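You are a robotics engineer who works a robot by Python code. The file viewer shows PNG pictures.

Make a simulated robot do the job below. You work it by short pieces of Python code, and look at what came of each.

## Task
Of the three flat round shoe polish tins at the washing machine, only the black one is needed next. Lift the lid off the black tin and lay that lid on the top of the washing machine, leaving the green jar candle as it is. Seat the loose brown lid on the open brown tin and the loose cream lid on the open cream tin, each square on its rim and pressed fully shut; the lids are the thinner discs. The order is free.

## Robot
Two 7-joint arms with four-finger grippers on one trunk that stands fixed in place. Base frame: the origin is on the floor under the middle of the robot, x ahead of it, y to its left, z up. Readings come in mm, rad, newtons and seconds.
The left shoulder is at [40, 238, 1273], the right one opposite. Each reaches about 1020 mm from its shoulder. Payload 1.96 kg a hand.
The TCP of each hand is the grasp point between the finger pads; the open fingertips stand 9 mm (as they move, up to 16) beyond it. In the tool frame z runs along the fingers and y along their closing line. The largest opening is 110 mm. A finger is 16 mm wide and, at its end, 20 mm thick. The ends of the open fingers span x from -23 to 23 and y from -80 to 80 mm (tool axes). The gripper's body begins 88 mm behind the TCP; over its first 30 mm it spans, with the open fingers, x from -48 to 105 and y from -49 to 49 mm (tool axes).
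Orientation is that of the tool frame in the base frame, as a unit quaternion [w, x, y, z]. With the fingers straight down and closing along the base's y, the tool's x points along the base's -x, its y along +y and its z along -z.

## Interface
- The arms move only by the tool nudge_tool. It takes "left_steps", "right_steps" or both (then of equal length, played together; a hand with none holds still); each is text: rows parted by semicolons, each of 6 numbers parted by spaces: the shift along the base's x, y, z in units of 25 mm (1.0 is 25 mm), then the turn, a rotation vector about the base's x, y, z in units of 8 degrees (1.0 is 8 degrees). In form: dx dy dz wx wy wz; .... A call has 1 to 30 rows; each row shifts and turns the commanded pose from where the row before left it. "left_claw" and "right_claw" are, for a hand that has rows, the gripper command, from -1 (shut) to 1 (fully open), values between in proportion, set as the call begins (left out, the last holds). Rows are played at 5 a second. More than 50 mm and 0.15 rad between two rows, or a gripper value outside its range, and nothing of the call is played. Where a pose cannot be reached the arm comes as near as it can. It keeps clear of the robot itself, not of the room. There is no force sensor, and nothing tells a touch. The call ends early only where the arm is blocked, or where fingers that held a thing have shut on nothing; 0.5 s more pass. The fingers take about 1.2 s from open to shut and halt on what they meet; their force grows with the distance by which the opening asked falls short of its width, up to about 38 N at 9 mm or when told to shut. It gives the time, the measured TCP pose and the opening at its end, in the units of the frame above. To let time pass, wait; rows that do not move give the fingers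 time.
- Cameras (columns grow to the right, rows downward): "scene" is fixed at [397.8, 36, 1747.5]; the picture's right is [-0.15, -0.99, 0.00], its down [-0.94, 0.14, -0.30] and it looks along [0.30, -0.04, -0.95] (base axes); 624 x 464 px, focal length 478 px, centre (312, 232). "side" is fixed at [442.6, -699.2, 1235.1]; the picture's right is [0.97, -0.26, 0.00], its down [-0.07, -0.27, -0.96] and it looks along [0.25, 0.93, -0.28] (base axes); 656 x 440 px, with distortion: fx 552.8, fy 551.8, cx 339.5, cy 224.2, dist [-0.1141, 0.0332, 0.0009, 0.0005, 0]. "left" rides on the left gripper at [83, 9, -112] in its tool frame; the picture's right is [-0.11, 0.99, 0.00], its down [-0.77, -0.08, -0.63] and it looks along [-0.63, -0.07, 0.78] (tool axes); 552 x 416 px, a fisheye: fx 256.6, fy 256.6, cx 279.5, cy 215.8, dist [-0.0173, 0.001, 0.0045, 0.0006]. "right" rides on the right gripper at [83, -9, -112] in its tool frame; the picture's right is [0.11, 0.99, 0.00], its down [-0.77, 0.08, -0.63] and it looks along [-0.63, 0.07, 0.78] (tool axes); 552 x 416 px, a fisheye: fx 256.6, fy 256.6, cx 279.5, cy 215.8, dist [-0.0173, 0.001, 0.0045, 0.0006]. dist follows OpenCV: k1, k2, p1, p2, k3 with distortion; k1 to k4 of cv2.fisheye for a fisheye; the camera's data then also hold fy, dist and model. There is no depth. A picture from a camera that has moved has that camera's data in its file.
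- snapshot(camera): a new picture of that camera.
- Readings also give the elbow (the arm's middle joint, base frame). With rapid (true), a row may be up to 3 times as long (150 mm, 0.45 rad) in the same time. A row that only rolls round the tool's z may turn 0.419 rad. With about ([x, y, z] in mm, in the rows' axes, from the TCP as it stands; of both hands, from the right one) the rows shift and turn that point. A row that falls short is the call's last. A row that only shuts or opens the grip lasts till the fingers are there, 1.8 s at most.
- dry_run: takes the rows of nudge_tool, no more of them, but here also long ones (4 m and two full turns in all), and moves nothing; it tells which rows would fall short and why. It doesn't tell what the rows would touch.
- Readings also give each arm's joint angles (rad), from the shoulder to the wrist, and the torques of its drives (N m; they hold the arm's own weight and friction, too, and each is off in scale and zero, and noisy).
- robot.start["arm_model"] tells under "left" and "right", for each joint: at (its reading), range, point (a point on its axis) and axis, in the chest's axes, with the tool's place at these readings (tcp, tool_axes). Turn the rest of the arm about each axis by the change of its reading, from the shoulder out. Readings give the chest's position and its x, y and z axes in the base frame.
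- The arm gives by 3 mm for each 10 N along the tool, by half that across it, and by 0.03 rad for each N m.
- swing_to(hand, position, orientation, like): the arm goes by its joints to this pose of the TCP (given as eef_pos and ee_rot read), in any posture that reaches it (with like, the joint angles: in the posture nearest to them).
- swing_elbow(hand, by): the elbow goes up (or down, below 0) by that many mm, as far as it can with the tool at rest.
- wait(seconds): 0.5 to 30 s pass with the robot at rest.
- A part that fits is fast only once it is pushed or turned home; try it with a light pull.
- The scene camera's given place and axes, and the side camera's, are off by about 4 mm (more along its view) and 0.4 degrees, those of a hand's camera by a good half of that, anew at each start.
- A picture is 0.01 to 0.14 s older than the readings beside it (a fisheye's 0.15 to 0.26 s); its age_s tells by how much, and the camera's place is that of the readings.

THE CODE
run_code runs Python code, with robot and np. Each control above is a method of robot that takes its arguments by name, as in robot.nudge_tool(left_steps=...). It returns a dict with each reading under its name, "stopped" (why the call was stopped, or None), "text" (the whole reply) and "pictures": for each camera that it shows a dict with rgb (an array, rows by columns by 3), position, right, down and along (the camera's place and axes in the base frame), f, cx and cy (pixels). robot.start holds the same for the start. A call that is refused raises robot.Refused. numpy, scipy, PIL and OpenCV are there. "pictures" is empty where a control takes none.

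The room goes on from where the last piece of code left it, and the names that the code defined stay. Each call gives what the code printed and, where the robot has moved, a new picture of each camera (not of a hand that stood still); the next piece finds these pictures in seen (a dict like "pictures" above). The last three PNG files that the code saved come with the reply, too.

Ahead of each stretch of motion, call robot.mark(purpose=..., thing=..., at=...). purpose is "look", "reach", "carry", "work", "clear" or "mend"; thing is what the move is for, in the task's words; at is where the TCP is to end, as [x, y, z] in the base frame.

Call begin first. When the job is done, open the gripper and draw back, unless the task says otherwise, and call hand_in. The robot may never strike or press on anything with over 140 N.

Request:
begin()

```text
The code runs in /workdir/runs/start0.
t: 0.0
left_eef_pos: [486.2, 205.5, 1105.7]
left_ee_rot: [0.0, -0.026, 1.0, -0.001]
left_finger_gap: 109.9
left_joint angles: [1.682, 0.796, -1.539, 2.117, -2.1, 1.986, -2.417]
left_joint torques: [23.99, -0.39, 10.26, -2.3, -0.02, -0.01, 0.21]
left_elbow: [370.7, 532.3, 1311.3]
right_eef_pos: [430.3, -122.0, 1174.6]
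right_ee_rot: [0.0, -0.023, 1.0, 0.001]
right_finger_gap: 110.0
right_joint angles: [1.775, 0.611, -1.422, 2.196, -1.981, 2.075, -2.278]
right_joint torques: [25.94, -1.79, 10.95, -2.13, 0.03, -0.01, 0.16]
right_elbow: [412.8, -465.1, 1357.0]
chest position: [0.3, -0.6, 1273.1]
chest axes: [[1.0, 0.0, 0.0], [0.0, 1.0, 0.0], [0.0, 0.0, 1.0]]
at 0 s; pictures: scene, right, left, side
```

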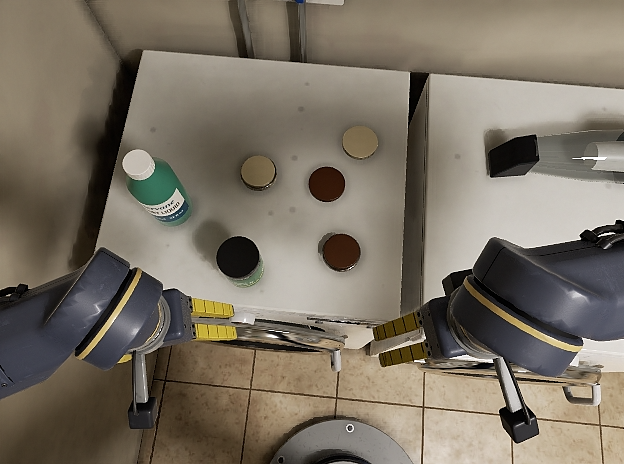

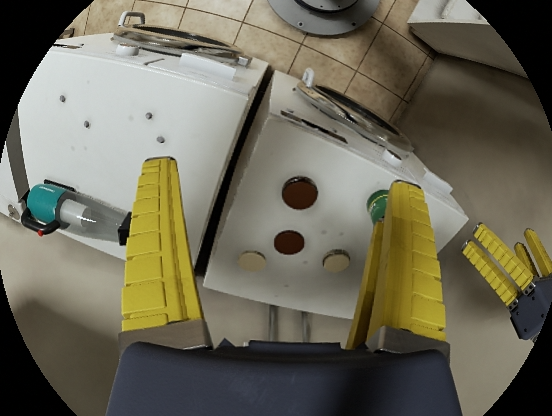

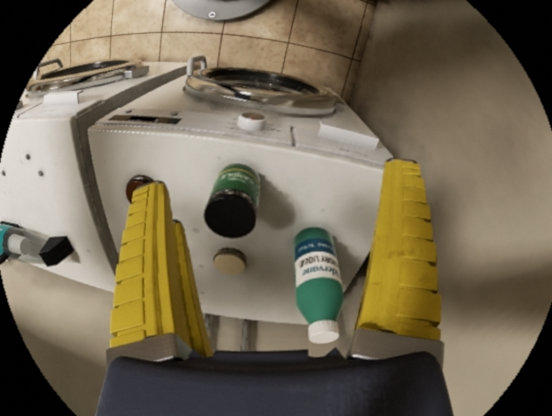

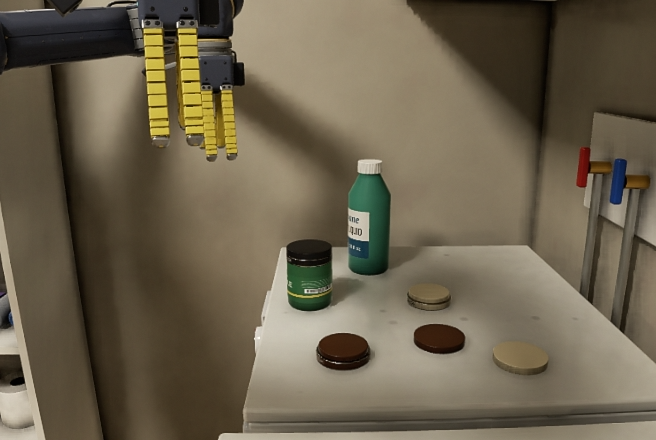

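```python
from PIL import Image
import cv2, json
S=robot.start
print(S.keys())
for k,p in S['pictures'].items():
    print(k,{a:(b if a!='rgb' else b.shape) for a,b in p.items()})
print(S['arm_model'])
def crop(p,box,s,name):
    im=Image.fromarray(p['rgb']).crop(box)
    im=im.resize((im.width*s,im.height*s),Image.BICUBIC); im.save(name)
crop(S['pictures']['side'],(270,220,570,390),4,'a.png')
crop(S['pictures']['scene'],(200,110,400,300),5,'b.png')
crop(S['pictures']['left'],(110,140,310,290),5,'c.png')
```

```text
dict_keys(['stopped', 'text', 't', 'left_eef_pos', 'left_ee_rot', 'left_finger_gap', 'left_joint angles', 'left_joint torques', 'left_elbow', 'right_eef_pos', 'right_ee_rot', 'right_finger_gap', 'right_joint angles', 'right_joint torques', 'right_elbow', 'chest position', 'chest axes', 'pictures', 'arm_model'])
scene {'position': array([ 397.8,   36. , 1747.5]), 'right': array([-0.1481, -0.989 ,  0.    ]), 'down': array([-0.9427,  0.1412, -0.3023]), 'along': array([ 0.299 , -0.0448, -0.9532]), 'f': 478.4, 'cx': 312.0, 'cy': 232.0, 'age_s': 0.087, 'rgb': (464, 624, 3)}
right {'position': array([ 347.2, -136.5, 1286.8]), 'right': array([-0.1552,  0.9878,  0.0011]), 'down': array([0.7679, 0.12  , 0.6292]), 'along': array([ 0.6214,  0.0986, -0.7773]), 'f': 256.6, 'cx': 279.5, 'cy': 215.8, 'fy': 256.6, 'dist': array([-0.0173,  0.001 ,  0.0045,  0.0006]), 'model': 'fisheye', 'age_s': 0.197, 'rgb': (416, 552, 3)}
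left {'position': array([ 401.8,  210.2, 1218.2]), 'right': array([ 0.0533,  0.9986, -0.0015]), 'down': array([ 0.776 , -0.0405,  0.6295]), 'along': array([ 0.6285, -0.0347, -0.777 ]), 'f': 256.6, 'cx': 279.5, 'cy': 215.8, 'fy': 256.6, 'dist': array([-0.0173,  0.001 ,  0.0045,  0.0006]), 'model': 'fisheye', 'age_s': 0.205, 'rgb': (416, 552, 3)}
side {'position': array([ 442.6, -699.2, 1235.1]), 'right': array([ 0.9651, -0.2619,  0.    ]), 'down': array([-0.0728, -0.2683, -0.9606]), 'along': array([ 0.2516,  0.9271, -0.278 ]), 'f': 552.8, 'cx': 339.5, 'cy': 224.2, 'fy': 551.8, 'dist': array([-0.1141,  0.0332,  0.0009,  0.0005,  0.    ]), 'model': 'radial', 'age_s': 0.102, 'rgb': (440, 656, 3)}
{'left': {'at': [1.68302, 0.79535, -1.54008, 2.11708, -2.09981, 1.98653, -2.41763], 'range': [[-1.15192, 2.96706], [-0.40143, 2.56563], [-2.56563, 2.56563], [0.03491, 2.51327], [-2.86234, 2.86234], [-2.86234, 2.86234], [-3.00197, 3.00197]], 'point': [[40.0, 161.1, 0.0], [40.0, 238.3, 0.0], [132.4, 333.1, 10.4], [371.2, 531.1, 38.3], [429.6, 432.8, 48.3], [486.0, 206.5, 60.8], [486.0, 206.5, 5.8]], 'axis': [[0.0, -1.0, 0.0], [-0.1119, 0.0, 0.9937], [-0.6957, -0.7141, -0.0783], [0.1336, -0.0214, -0.9908], [-0.2417, 0.9689, -0.0535], [0.5392, 0.6783, 0.4991], [0.0006, 0.0011, 1.0]], 'slides': [False, False, False, False, False, False, False], 'tcp': [485.9, 206.3, -167.0], 'tool_axes': [[-0.9986, -0.0522, 0.0007], [-0.0522, 0.9986, -0.0011], [-0.0006, -0.0011, -1.0]]}, 'right': {'at': [1.7743, 0.61069, -1.42297, 2.19597, -1.98112, 2.07467, -2.27783], 'range': [[-1.15192, 2.96706], [-0.40143, 2.56563], [-2.56563, 2.56563], [0.03491, 2.51327], [-2.86234, 2.86234], [-2.86234, 2.86234], [-3.00197, 3.00197]], 'point': [[40.0, -161.1, 0.0], [40.0, -238.3, 0.0], [146.5, -314.4, 22.0], [412.4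, -465.3, 81.8], [439.4, -355.9, 103.7], [429.3, -124.0, 130.1], [429.2, -123.9, 75.1]], 'axis': [[0.0, -1.0, 0.0], [0.202, 0.0, -0.9794], [0.8023, -0.5735, 0.1655], [-0.2826, -0.1207, 0.9516], [-0.0433, 0.9927, 0.113], [-0.685, 0.5308, -0.499], [-0.0008, 0.0012, -1.0]], 'slides': [False, False, False, False, False, False, False], 'tcp': [429.1, -123.7, -97.8], 'tool_axes': [[-0.9988, -0.048, 0.0007], [-0.048, 0.9988, 0.0012], [-0.0008, 0.0012, -1.0]]}}
at 0 s; pictures: a.png, b.png, c.png
```

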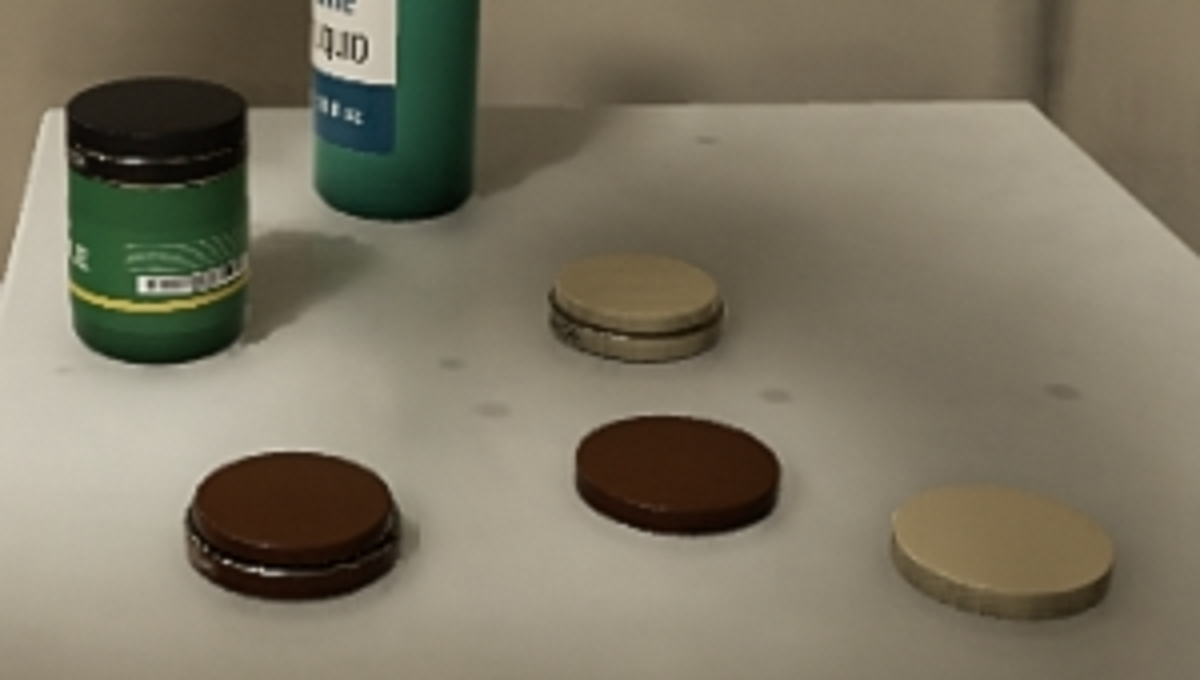

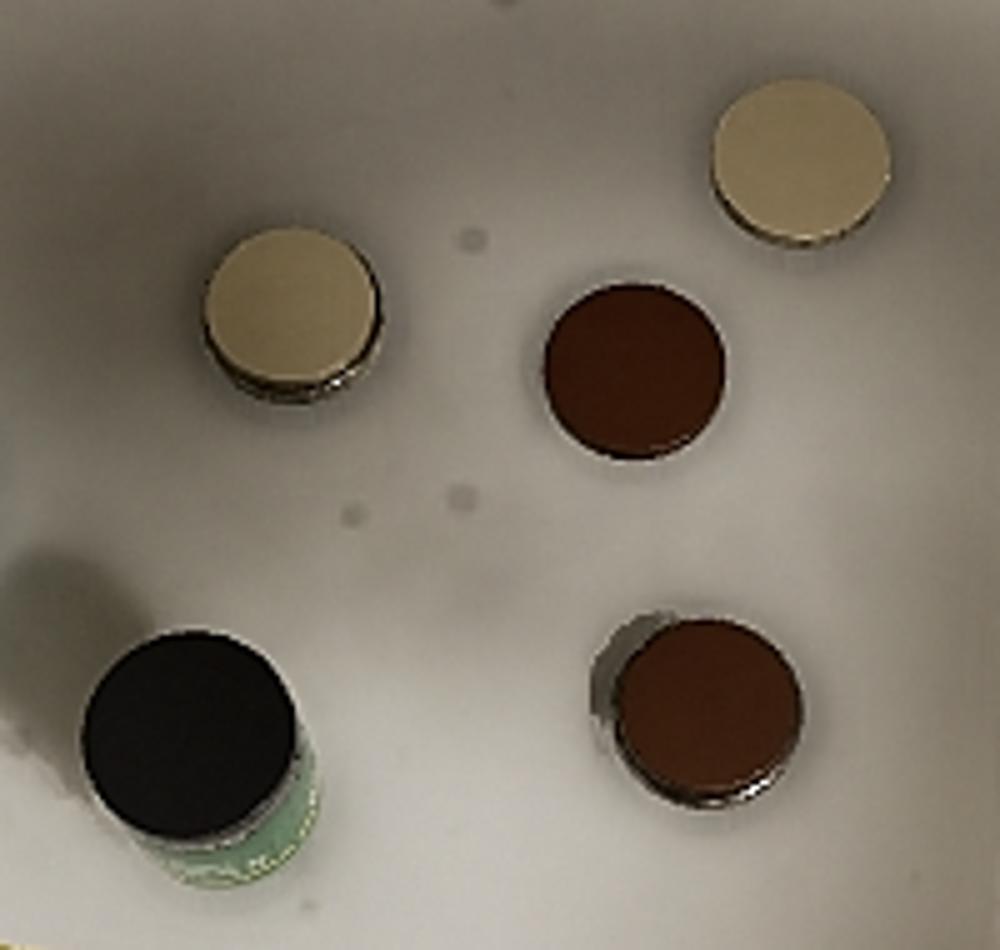

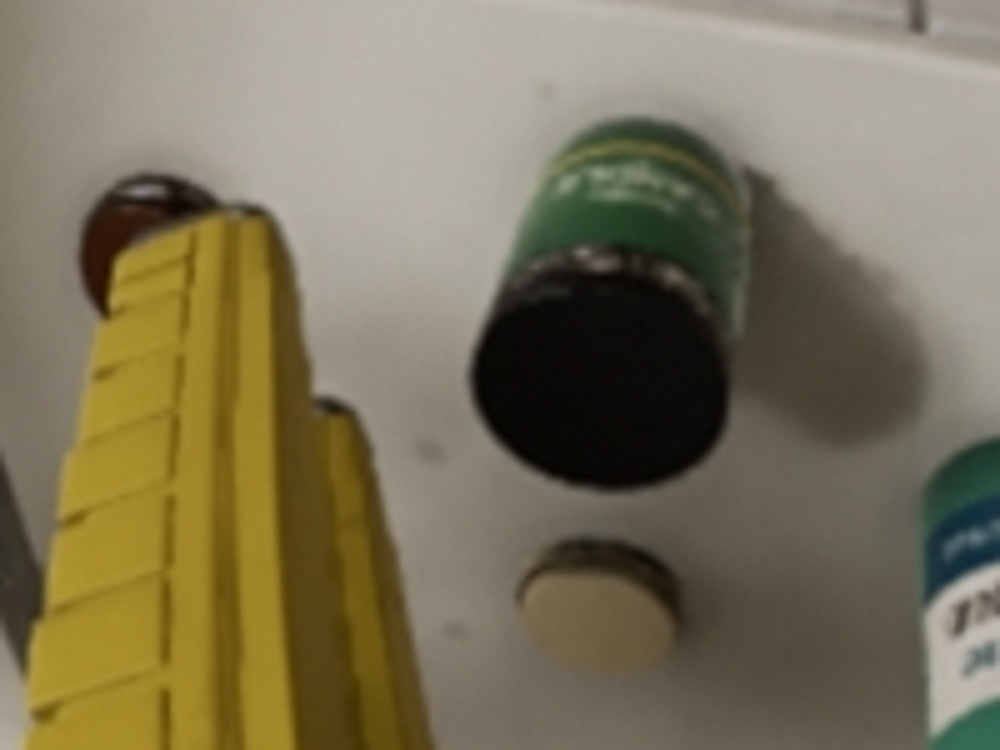

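```python
from scipy.spatial.transform import Rotation as Rot
from scipy.optimize import least_squares
from scipy.ndimage import map_coordinates
np.set_printoptions(precision=3,suppress=True,linewidth=150)
def camR(p): return np.array([p['right'],p['down'],p['along']],float)
def proj(p,P):
    P=np.atleast_2d(np.array(P,float)); c=(P-np.array(p['position']))@camR(p).T
    m=p.get('model'); fy=p.get('fy',p['f'])
    if m=='fisheye':
        r=np.hypot(c[:,0],c[:,1]); th=np.arctan2(r,c[:,2]); k=p['dist']
        td=th*(1+k[0]*th**2+k[1]*th**4+k[2]*th**6+k[3]*th**8)
        x=c[:,0]/np.maximum(r,1e-9)*td; y=c[:,1]/np.maximum(r,1e-9)*td
    else:
        x=c[:,0]/c[:,2]; y=c[:,1]/c[:,2]
        if m=='radial':
            k1,k2,p1,p2,k3=p['dist']; r2=x*x+y*y; g=1+k1*r2+k2*r2**2+k3*r2**3
            x,y=x*g+2*p1*x*y+p2*(r2+2*x*x), y*g+p1*(r2+2*y*y)+2*p2*x*y
    return np.stack([x*p['f']+p['cx'],y*fy+p['cy']],1)
def ray(p,uv):
    K=np.array([[p['f'],0,p['cx']],[0,p.get('fy',p['f']),p['cy']],[0,0,1.]])
    u=np.array(uv,float).reshape(1,1,2); m=p.get('model')
    if m=='fisheye': n=cv2.fisheye.undistortPoints(u,K,np.array(p['dist'],float))
    elif m=='radial': n=cv2.undistortPoints(u,K,np.array(p['dist'],float))
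    else: n=cv2.undistortPoints(u,K,None)
    d=np.array([*n.ravel(),1.])@camR(p); return np.array(p['position'],float),d/np.linalg.norm(d)
def onz(p,uv,z):
    o,d=ray(p,uv); return o+d*(z-o[2])/d[2]
def tri(obs):
    A=np.zeros((3,3));b=np.zeros(3);rs=[ray(p,uv) for p,uv in obs]
    for o,d in rs:
        M=np.eye(3)-np.outer(d,d);A+=M;b+=M@o
    X=np.linalg.solve(A,b)
    return X,[round(float(np.linalg.norm(np.cross(X-o,d))),1) for o,d in rs]
P0=S['pictures']
sc=lambda x,y:(200+x/5-.5,110+y/5-.5); sd=lambda x,y:(270+x/4-.5,220+y/4-.5); lf=lambda x,y:(110+x/5-.5,140+y/5-.5)
items={'black':[(P0['scene'],sc(190,735)),(P0['side'],sd(157,105)),(P0['left'],lf(602,392))],
'creamtin':[(P0['scene'],sc(291,304)),(P0['side'],sd(637,286)),(P0['left'],lf(599,620))],
'browntin':[(P0['scene'],sc(709,704)),(P0['side'],sd(293,499))],
'brownlid':[(P0['scene'],sc(635,367)),(P0['side'],sd(678,463))],
'creamlid':[(P0['scene'],sc(801,157)),(P0['side'],sd(1003,538))],
'spot1':[(P0['scene'],sc(472,240)),(P0['side'],sd(776,396))],
'spot2':[(P0['scene'],sc(462,498)),(P0['side'],sd(492,410)),(P0['left'],lf(425,450))],
'spot3':[(P0['scene'],sc(353,516)),(P0['side'],sd(452,364))]}
for k,v in items.items(): print(k,*tri(v), tri(v[:2])[0])
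crop(P0['right'],(220,160,400,290),6,'a.png')
crop(P0['side'],(275,230,345,320),11,'b.png')
```

```text
black [618.523 131.248 953.452] [3.6, 1.9, 2.0] [619.251 131.588 954.18 ]
creamtin [811.198  82.62  872.011] [4.9, 2.1, 3.9] [812.585  83.729 873.345]
browntin [625.041 -54.236 872.615] [2.9, 2.9] [625.041 -54.236 872.615]
brownlid [769.98  -48.878 863.302] [2.8, 2.8] [769.98  -48.878 863.302]
creamlid [ 852.233 -130.953  863.968] [2.8, 2.8] [ 852.233 -130.953  863.968]
spot1 [839.316   7.864 854.412] [3.1, 3.1] [839.316   7.864 854.412]
spot2 [725.744  24.801 854.776] [5.2, 2.0, 3.7] [727.749  27.067 854.206]
spot3 [726.72   70.799 854.13 ] [3.2, 3.2] [726.72   70.799 854.13 ]
at 0 s; pictures: a.png, b.png
```

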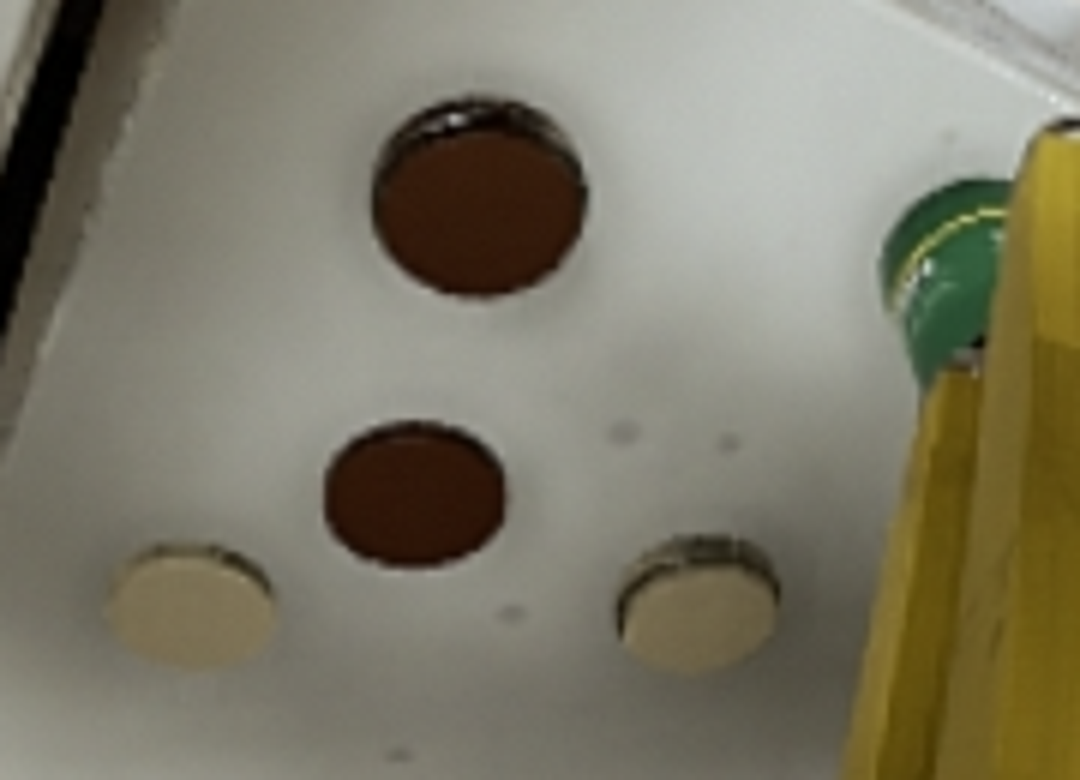

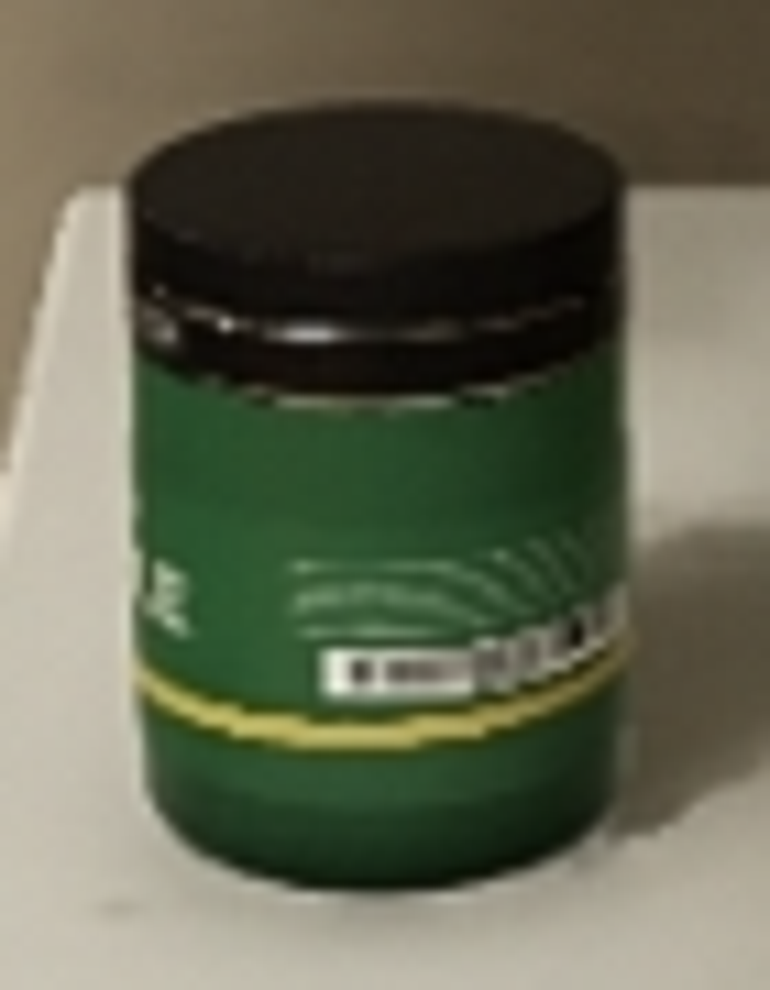

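```python
def snap(c,n=4):
    ps=[robot.snapshot(camera=c) for _ in range(n)]
    p=dict(ps[-1]['pictures'][c]); p['flt']=np.mean([q['pictures'][c]['rgb'].astype(float) for q in ps],0)
    p['rgb']=p['flt'].round().astype(np.uint8); p['cam']=c
    p['read']={k:v for k,v in ps[-1].items() if k not in('pictures',)}
    return p
V0={c:snap(c) for c in ['scene','side','left','right']}
print(V0['left']['read'])
def circ(c,r,z,n=180):
    a=np.linspace(0,2*np.pi,n,endpoint=False); return np.stack([c[0]+r*np.cos(a),c[1]+r*np.sin(a),np.full(n,z)],1)
def overlay(p,box,s,curves,name,gain=1.0,gamma=1.0):
    im=Image.fromarray((255*np.clip(p['rgb']/255.*gain,0,1)**gamma).astype(np.uint8)).crop(box); im=np.array(im.resize((im.width*s,im.height*s),Image.BICUBIC))
    cols=[(255,0,0),(0,255,255),(255,255,0),(255,0,255),(0,255,0)]
    for i,uv in enumerate(curves):
        for u,v in uv:
            cv2.circle(im,(int(round((u-box[0]+.5)*s-.5)),int(round((v-box[1]+.5)*s-.5))),1,cols[i%5],-1)
    Image.fromarray(im).save(name)
overlay(V0['side'],(275,230,345,320),11,[],'a.png',gamma=.55)
overlay(V0['side'],(305,275,475,380),7,[],'b.png',gamma=.6)
overlay(V0['left'],(190,150,280,285),8,[],'c.png',gamma=.6)
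```

```text
{'stopped': None, 'text': 'taken', 'taken': ''}
at 0 s; pictures: a.png, b.png, c.png
```

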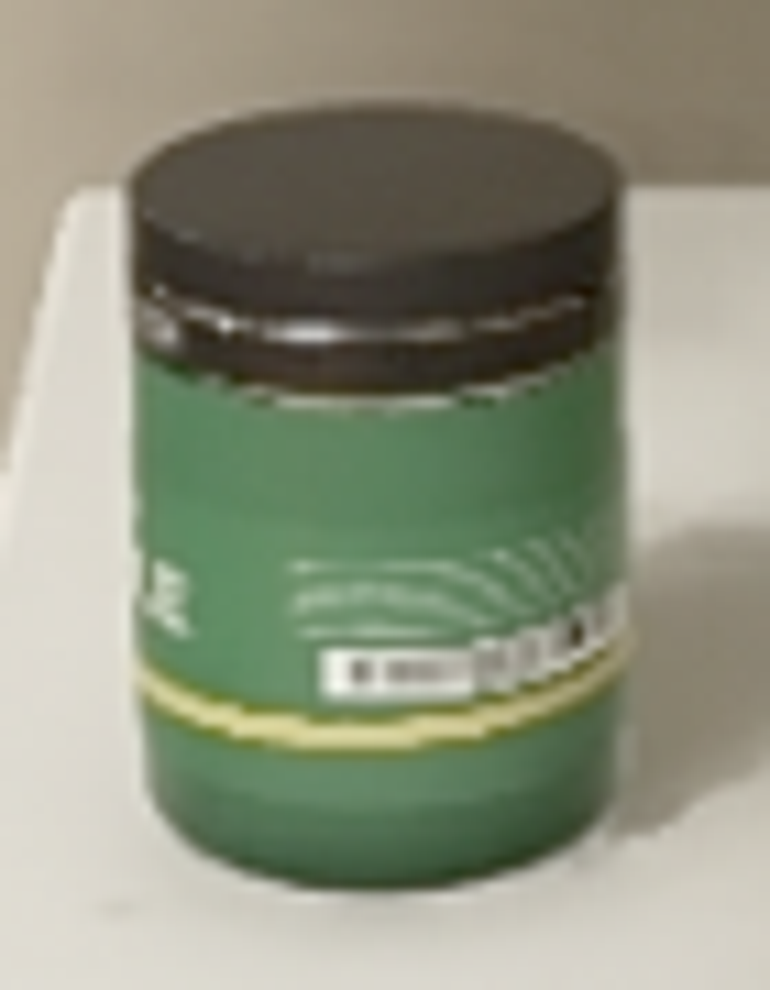

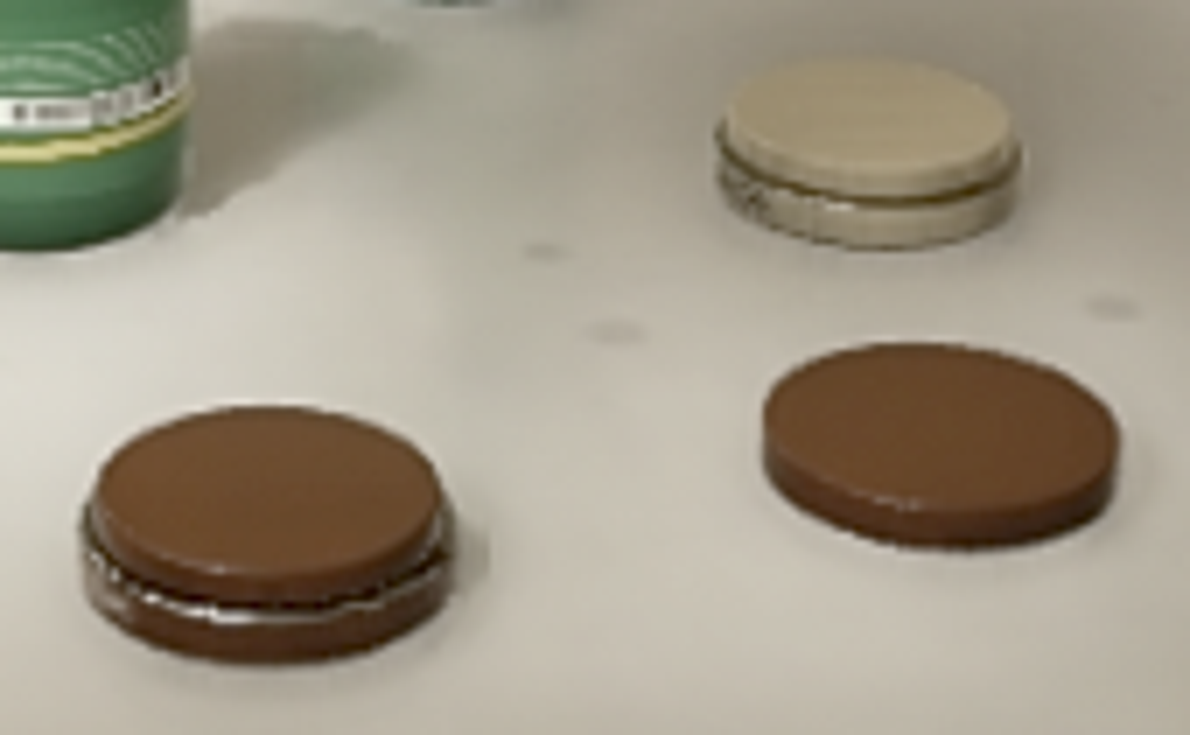

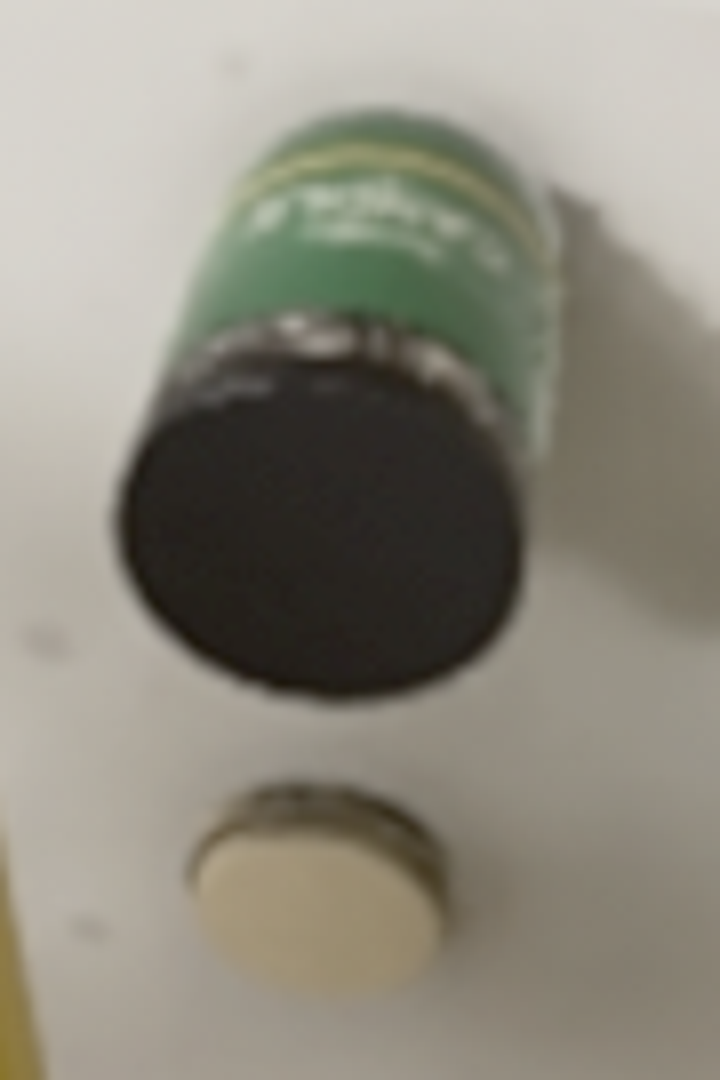

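```python
par=dict(zT=853.,R=36.5,hL=10.5,Rb=36.5,hb=12.,Rn=34.,hn=19.5,zB=954.)
for k,xy in dict(black=(618.5,131),creamtin=(811,82.6),browntin=(625,-54),brownlid=(770,-49),creamlid=(852,-131),s1=(839,8),s2=(726,25),s3=(727,70)).items(): par[k+'_x'],par[k+'_y']=map(float,xy)
prior={}
for c,(sp,sa) in dict(scene=(3,.005),side=(3,.005),left=(1.5,.003),right=(1.5,.003)).items():
    for i in range(3):
        par[f'{c}_t{i}']=0.;prior[f'{c}_t{i}']=(0,sp*(1.6 if i==2 else 1)); par[f'{c}_r{i}']=0.;prior[f'{c}_r{i}']=(0,sa*1000)
    par[c+'_b']=0.;prior[c+'_b']=(0,.25)
def corr(p,q=None):
    q=q or par; c=p['cam']; R=camR(p); U,_,Vt=np.linalg.svd(R);R=U@Vt
    R2=Rot.from_rotvec([q[f'{c}_r{i}']/1000 for i in range(3)]).as_matrix()@R
    o=dict(p); o['position']=np.array(p['position'])+np.array([q[f'{c}_t{i}'] for i in range(3)])@R
    o['right'],o['down'],o['along']=R2; return o
def cyls(k,q):
    c=(q[k+'_x'],q[k+'_y']); z=q['zT']
    if k.startswith('black') and 'lid' not in k: return [(c,q['R'],q['zB']-q['hL'],q['zB'])]
    if 'lid' in k: return [(c,q['R'],z,z+q['hL'])]
    return [(c,q['Rb'],z,z+q['hb']),(c,q['Rn'],z+q['hb'],z+q['hn'])]
def cylpts(pc,cy): return proj(pc,np.vstack([circ(cy[0],cy[1],cy[2],120),circ(cy[0],cy[1],cy[3],120)]))
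def yellow(p):
    a=p['rgb'].astype(float); m=(a[...,2]<.42*a[...,1])&(a[...,1]>.65*a[...,0])&(a[...,0]>a[...,1])&(a[...,0]>50)
    m=cv2.morphologyEx(m.astype(np.uint8),cv2.MORPH_OPEN,np.ones((3,3),np.uint8))
    return cv2.dilate(m,np.ones((9,9),np.uint8))>0
def edges(p,k,w=3,n=60,keep=None,thr=5):
    pc=corr(p); cs=cyls(k,par); pts=[cylpts(pc,c) for c in cs]
    a=np.linspace(0,2*np.pi,n,endpoint=False); N=np.stack([np.cos(a),np.sin(a)],1); out=[]
    img=p.get('flt',p['rgb'].astype(float)); ym=yellow(p); H,W=ym.shape
    for nn in N:
        s=[(x@nn).max() for x in pts]; j=int(np.argmax(s)); ii=np.argmax(pts[j]@nn); x=pts[j][ii]
        if k=='black' and ii<120: continue
        if not(5<x[0]<W-6 and 5<x[1]<H-6) or ym[int(x[1]),int(x[0])]: continue
        if keep and not keep(x): continue
        t=np.arange(-w-1,w+1.01,.25); tt=np.array([-nn[1],nn[0]])
        pr=np.mean([np.stack([map_coordinates(img[...,ch],[x[1]+t*nn[1]+o*tt[1],x[0]+t*nn[0]+o*tt[0]],order=1) for ch in range(3)],1) for o in(-1,0,1)],0)
        g=np.linalg.norm(pr[6:]-pr[:-6],axis=1); tg=t[3:-3]; i=int(np.argmax(g))
        if g[i]<thr*1.5 or i<1 or i>len(g)-2: continue
        lo,hi=max(i-4,0),min(i+5,len(g)); ww=np.clip(g[lo:hi]-.6*g[i],0,None); t0=(tg[lo:hi]*ww).sum()/ww.sum()
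        out.append((j,*nn,*(x+t0*nn)))
    return np.array(out)
obs=[];pobs=[]
def resid(q,detail=False):
    r=[];cache={}
    for p,k,E,sg in obs:
        if id(p) not in cache: cache[id(p)]=corr(p,q)
        pc=cache[id(p)]; pts=[cylpts(pc,c) for c in cyls(k,q)]
        sup=np.stack([(E[:,1:3]@x.T).max(1) for x in pts],1)[np.arange(len(E)),E[:,0].astype(int)]
        e=(E[:,1:3]*E[:,3:5]).sum(1)-sup-q[p['cam']+'_b']; r.append(e/sg)
        if detail: print(p['cam'],k,len(e),'med',round(np.median(e),2),'mad',round(np.median(abs(e)),2))
    for p,k,uv in pobs:
        e=proj(corr(p,q),[q[k+'_x'],q[k+'_y'],q['zT']])[0]-uv; r.append(e/.3)
        if detail: print(p['cam'],k,e)
    return np.concatenate(r)
def solve(keys=None):
    keys=keys or list(par)
    def f(x):
        q=dict(par);q.update(zip(keys,x)); r=resid(q); r=np.sign(r)*np.sqrt(np.log1p(r*r))
        return np.concatenate([r,[(q[k]-m)/s for k,(m,s) in prior.items()],1e-3*(x-x0)])
    x0=np.array([par[k] for k in keys]); s=least_squares(f,x0,max_nfev=25)
    par.update(zip(keys,map(float,s.x))); sd_=np.sqrt(np.diag(np.linalg.inv(s.jac.T@s.jac))); return dict(zip(keys,sd_))
rt=lambda x,y:(220+x/6-.5,160+y/6-.5)
pobs+=[(V0['scene'],'s1',sc(472,240)),(V0['side'],'s1',sd(776,396)),(V0['right'],'s1',rt(512,613)),
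(V0['scene'],'s2',sc(462,498)),(V0['side'],'s2',sd(492,410)),(V0['left'],'s2',lf(427,450)),(V0['right'],'s2',rt(624,432)),
(V0['scene'],'s3',sc(353,516)),(V0['side'],'s3',sd(452,364)),(V0['right'],'s3',rt(729,441))]
print(proj(V0['left'],[[839,8,853],[726,25,853],[727,70,853]]),lf(427,450),lf(456,630))
pobs.append((V0['left'],'s1',lf(456,630)))
todo=[(V0[c],k,None) for c in('scene','side') for k in('black','creamtin','browntin','brownlid','creamlid')]+[(V0['right'],k,None) for k in('creamtin','browntin','brownlid','creamlid')]+[(V0['left'],k,None) for k in('creamtin','black')]
def refit(ws=(3,1.5,1.2),keys=None):
    global obs
    for w in ws:
        obs=[(p,k,edges(p,k,w,keep=kp),.5) for p,k,kp in todo]; obs=[o for o in obs if len(o[2])>3]; s=solve(keys)
    return s
s=refit((4,2,1.5,1.2)); resid(par,True)
for k in par: print(k,round(par[k],2),'+-',round(s[k],2),end='; ')
def show(p,box,s,name,ks=None,**kw):
    pc=corr(p);cv=[np.vstack([cylpts(pc,c)[::2] for k in (ks or [k for pp,k,_ in todo if pp is p]) for c in cyls(k,par)])]
    e=[E[:,3:5] for pp,k,E,_ in obs if pp is p]
    if e: cv.append(np.vstack(e))
    overlay(p,box,s,cv,name,**kw)
show(V0['side'],(275,230,560,385),5,'a.png',gamma=.7);show(V0['scene'],(200,110,400,300),5,'b.png',gamma=.7);show(V0['right'],(220,160,400,290),6,'c.png',gamma=.7)
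```

```text
[[202.417 266.692]
 [196.034 230.377]
 [217.323 230.127]] (194.9, 229.5) (200.7, 265.5)
scene black 33 med 0.03 mad 0.07
scene creamtin 57 med -0.22 mad 0.26
scene browntin 53 med 0.08 mad 0.13
scene brownlid 60 med 0.05 mad 0.06
scene creamlid 50 med -0.05 mad 0.14
side black 30 med -0.07 mad 0.11
side creamtin 55 med -0.01 mad 0.11
side browntin 60 med 0.05 mad 0.14
side brownlid 60 med -0.06 mad 0.06
side creamlid 60 med 0.06 mad 0.14
right creamtin 50 med -0.16 mad 0.21
right browntin 60 med 0.07 mad 0.11
right brownlid 60 med -0.04 mad 0.06
right creamlid 49 med 0.06 mad 0.14
left creamtin 51 med -0.02 mad 0.22
left black 32 med 0.01 mad 0.04
scene s1 [-0.053  0.197]
side s1 [0.04  0.079]
right s1 [0.195 0.268]
scene s2 [0.237 0.406]
side s2 [-0.025  0.175]
left s2 [0.151 0.302]
right s2 [0.092 0.184]
scene s3 [0.083 0.151]
side s3 [0.065 0.014]
right s3 [0.122 0.517]
left s1 [-0.357  0.142]
zT 851.79 +- 2.37; R 36.27 +- 0.25; hL 10.24 +- 0.34; Rb 35.8 +- 0.27; hb 12.66 +- 0.77; Rn 32.74 +- 0.39; hn 19.49 +- 0.45; zB 951.26 +- 2.04; black_x 620.95 +- 1.76; black_y 131.3 +- 1.39; creamtin_x 813.59 +- 2.45; creamtin_y 82.28 +- 1.54; browntin_x 625.54 +- 1.74; browntin_y -54.39 +- 1.32; brownlid_x 769.98 +- 2.22; brownlid_y -50.04 +- 1.43; creamlid_x 851.33 +- 2.53; creamlid_y -132.26 +- 1.59; s1_x 839.49 +- 2.55; s1_y 6.25 +- 1.56; s2_x 727.81 +- 2.12; s2_y 25.46 +- 1.5; s3_x 727.39 +- 2.16; s3_y 69.35 +- 1.53; scene_t0 -1.03 +- 2.16; scene_r0 0.48 +- 2.34; scene_t1 2.44 +- 2.02; scene_r1 -1.92 +- 2.59; scene_t2 4.55 +- 2.69; scene_r2 -2.71 +- 2.07; scene_b -0.04 +- 0.1; side_t0 -1.22 +- 2.05; side_r0 0.94 +- 1.33; side_t1 1.05 +- 1.87; side_r1 -6.15 +- 2.25; side_t2 3.0 +- 3.16; side_r2 -0.62 +- 1.31; side_b -0.02 +- 0.14; left_t0 1.13 +- 1.34; left_r0 2.0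 +- 1.92; left_t1 0.42 +- 1.17; left_r1 -3.82 +- 2.35; left_t2 0.31 +- 1.96; left_r2 1.64 +- 2.67; left_b -0.16 +- 0.13; right_t0 -1.72 +- 1.24; right_r0 1.1 +- 1.99; right_t1 0.42 +- 1.19; right_r1 1.5 +- 2.07; right_t2 -1.68 +- 1.74; right_r2 1.46 +- 1.91; right_b -0.07 +- 0.09;
at 0 s; pictures: a.png, b.png, c.png
```

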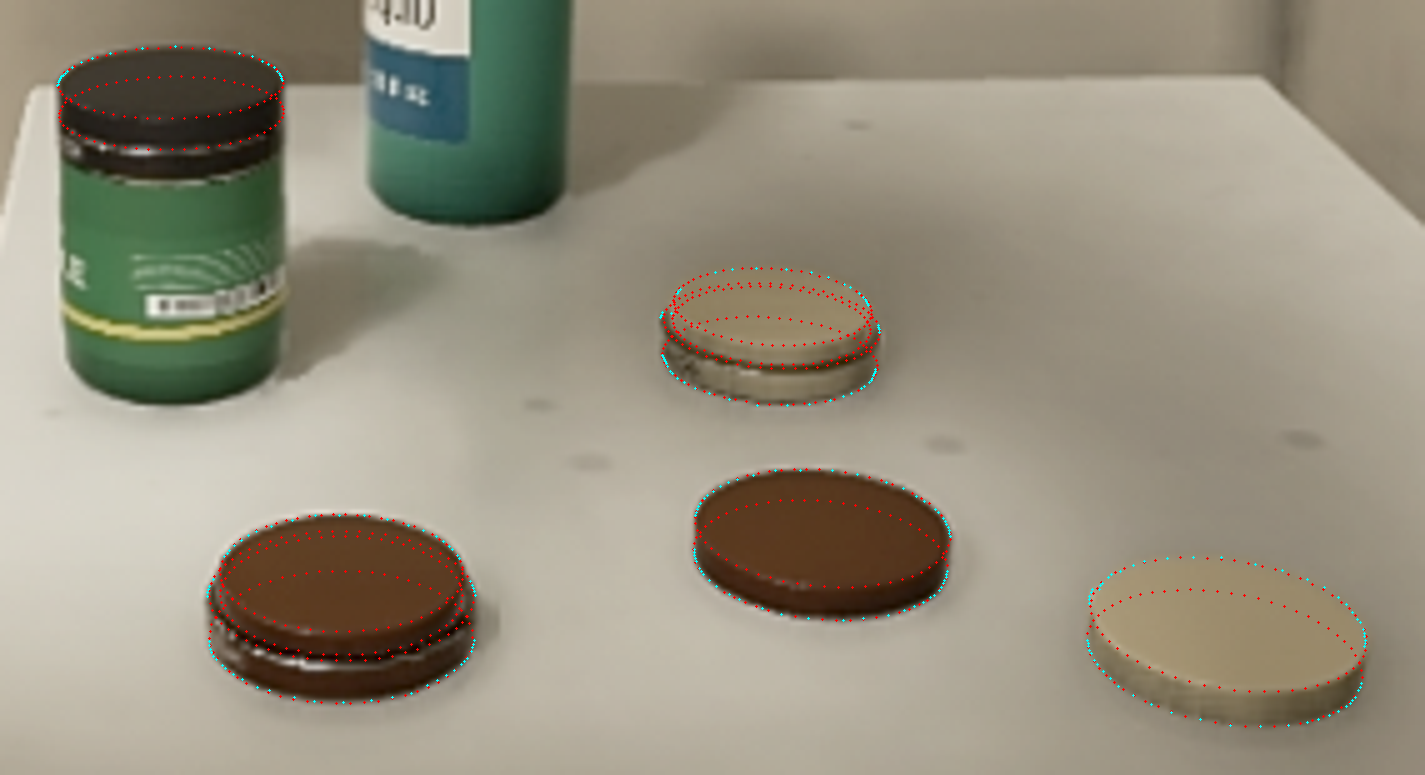

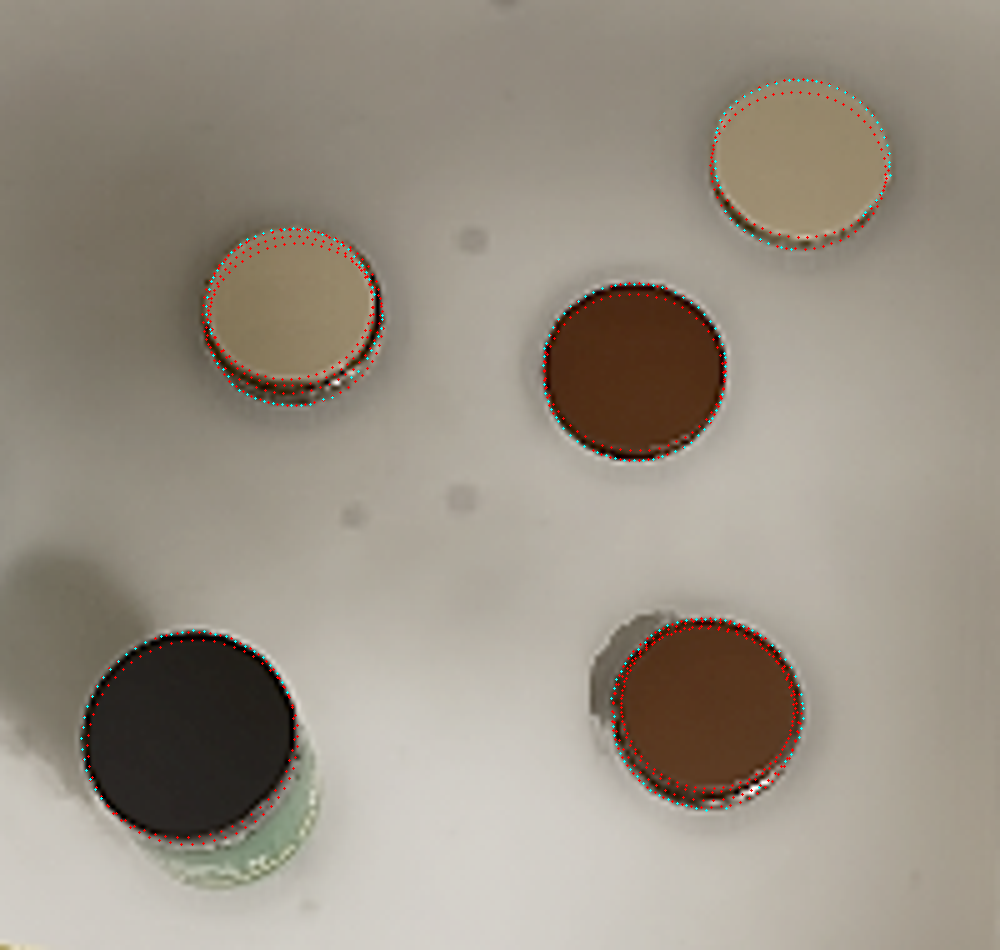

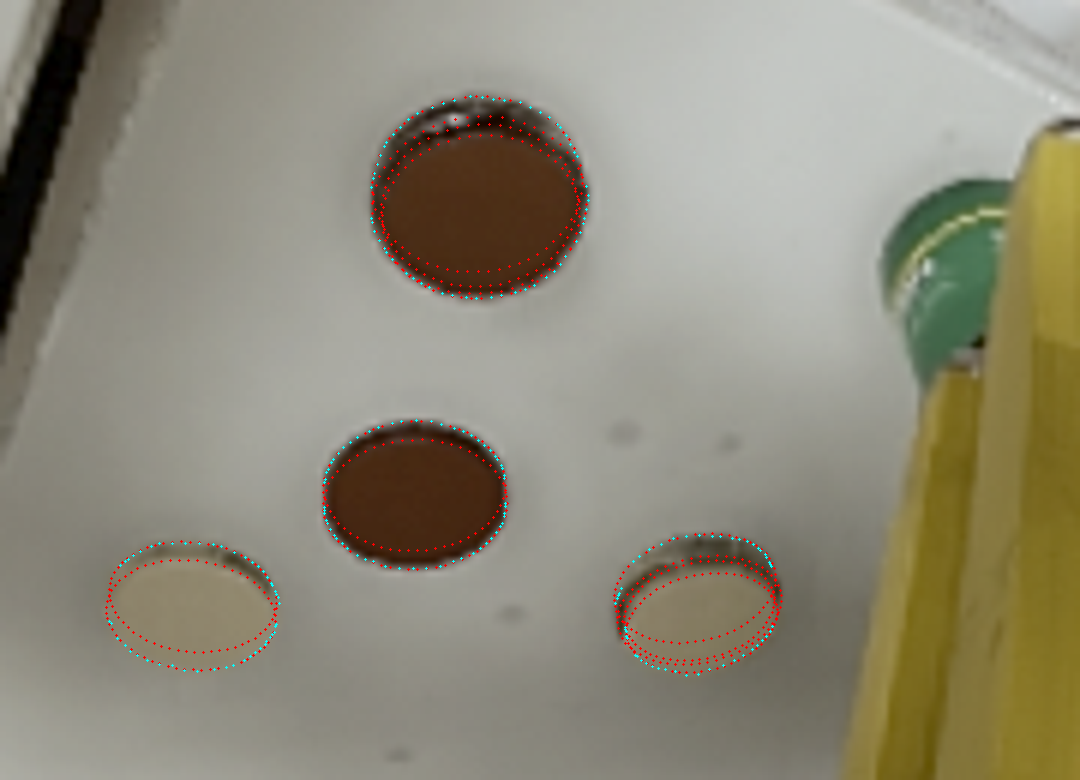

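```python
def q2R(q): return Rot.from_quat([q[1],q[2],q[3],q[0]])
st={h:dict(p=np.array(S[h+'_eef_pos'],float),R=q2R(S[h+'_ee_rot']),gap=S[h+'_finger_gap']) for h in('left','right')}
cmd={h:dict(p=st[h]['p'].copy(),R=st[h]['R']) for h in st}
def tips(h,ext=9,gap=None):
    g=(gap or st[h]['gap'])/2
    return st[h]['p']+st[h]['R'].apply([[x,s*y,ext] for x in(-23,-7,7,23) for s in(-1,1) for y in(g,g+20)])
pc=corr(V0['side'])
overlay(V0['side'],(135,90,255,175),10,[proj(pc,tips('left')),proj(pc,tips('right'))],'a.png',gamma=.7)
pc=corr(V0['right']);overlay(V0['right'],(100,130,470,360),3,[proj(pc,tips('right'))],'b.png',gamma=.8)
pc=corr(V0['scene']);overlay(V0['scene'],(160,270,450,390),4,[proj(pc,tips('left')),proj(pc,tips('right'))],'c.png',gamma=.8)
print('bottle top',tri([(corr(V0['scene']),(137,162)),(corr(V0['side']),(370,162))]))
print('corners',[onz(corr(V0['scene']),u,851).round() for u in[(143,50),(409,72),(399,323),(97,250),(250,311)]])
print('vac',onz(corr(V0['scene']),(490,160),880))
DOWN=Rot.from_matrix(np.diag([-1.,1,-1]))
def rows_for(h,wps,start=None):
    # wps: list of (pos, R or None, nrows); smooth straight segments
    p=(start or cmd[h])['p'].copy();R=(start or cmd[h])['R'];rows=[]
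    for P,R2,n in wps:
        P=p if P is None else np.array(P,float);R2=R if R2 is None else R2
        w=(R2*R.inv()).as_rotvec()
        rows+= [np.r_[(P-p)/n/25,np.degrees(w)/n/8]]*n; p=P;R=R2
    return '; '.join(' '.join(f'{v:.5f}' for v in r) for r in rows),dict(p=p,R=R)
print(robot.dry_run(right_steps=rows_for('right',[((770,-50,930),DOWN,1),((770,-50,866),None,1),((625,-54,870),None,1),((851,-132,866),None,1),((813,82,870),None,1)])[0])['text'])
print(robot.dry_run(left_steps=rows_for('left',[((621,131,1000),DOWN,1),((621,131,955),None,1),((610,260,980),None,1),((610,260,866),None,1)])[0])['text'])
```

```text
bottle top (array([ 765.528,  257.512, 1060.515]), [0.0, 0.0])
corners [array([1152.,  301.,  851.]), array([1007., -272.,  851.]), array([ 478., -138.,  851.]), array([703., 409., 851.]), array([541., 131., 851.])]
vac [ 761.742 -377.23   880.   ]
right hand would fall short: row 4, 5 (row 4: joint 7 at its end (1 is at the shoulder); short by 81.0 mm and 0.0 rad; no clear posture reaches the last pose from here)
every row is in reach
at 0 s; pictures: scene, side, a.png, b.png, c.png
```

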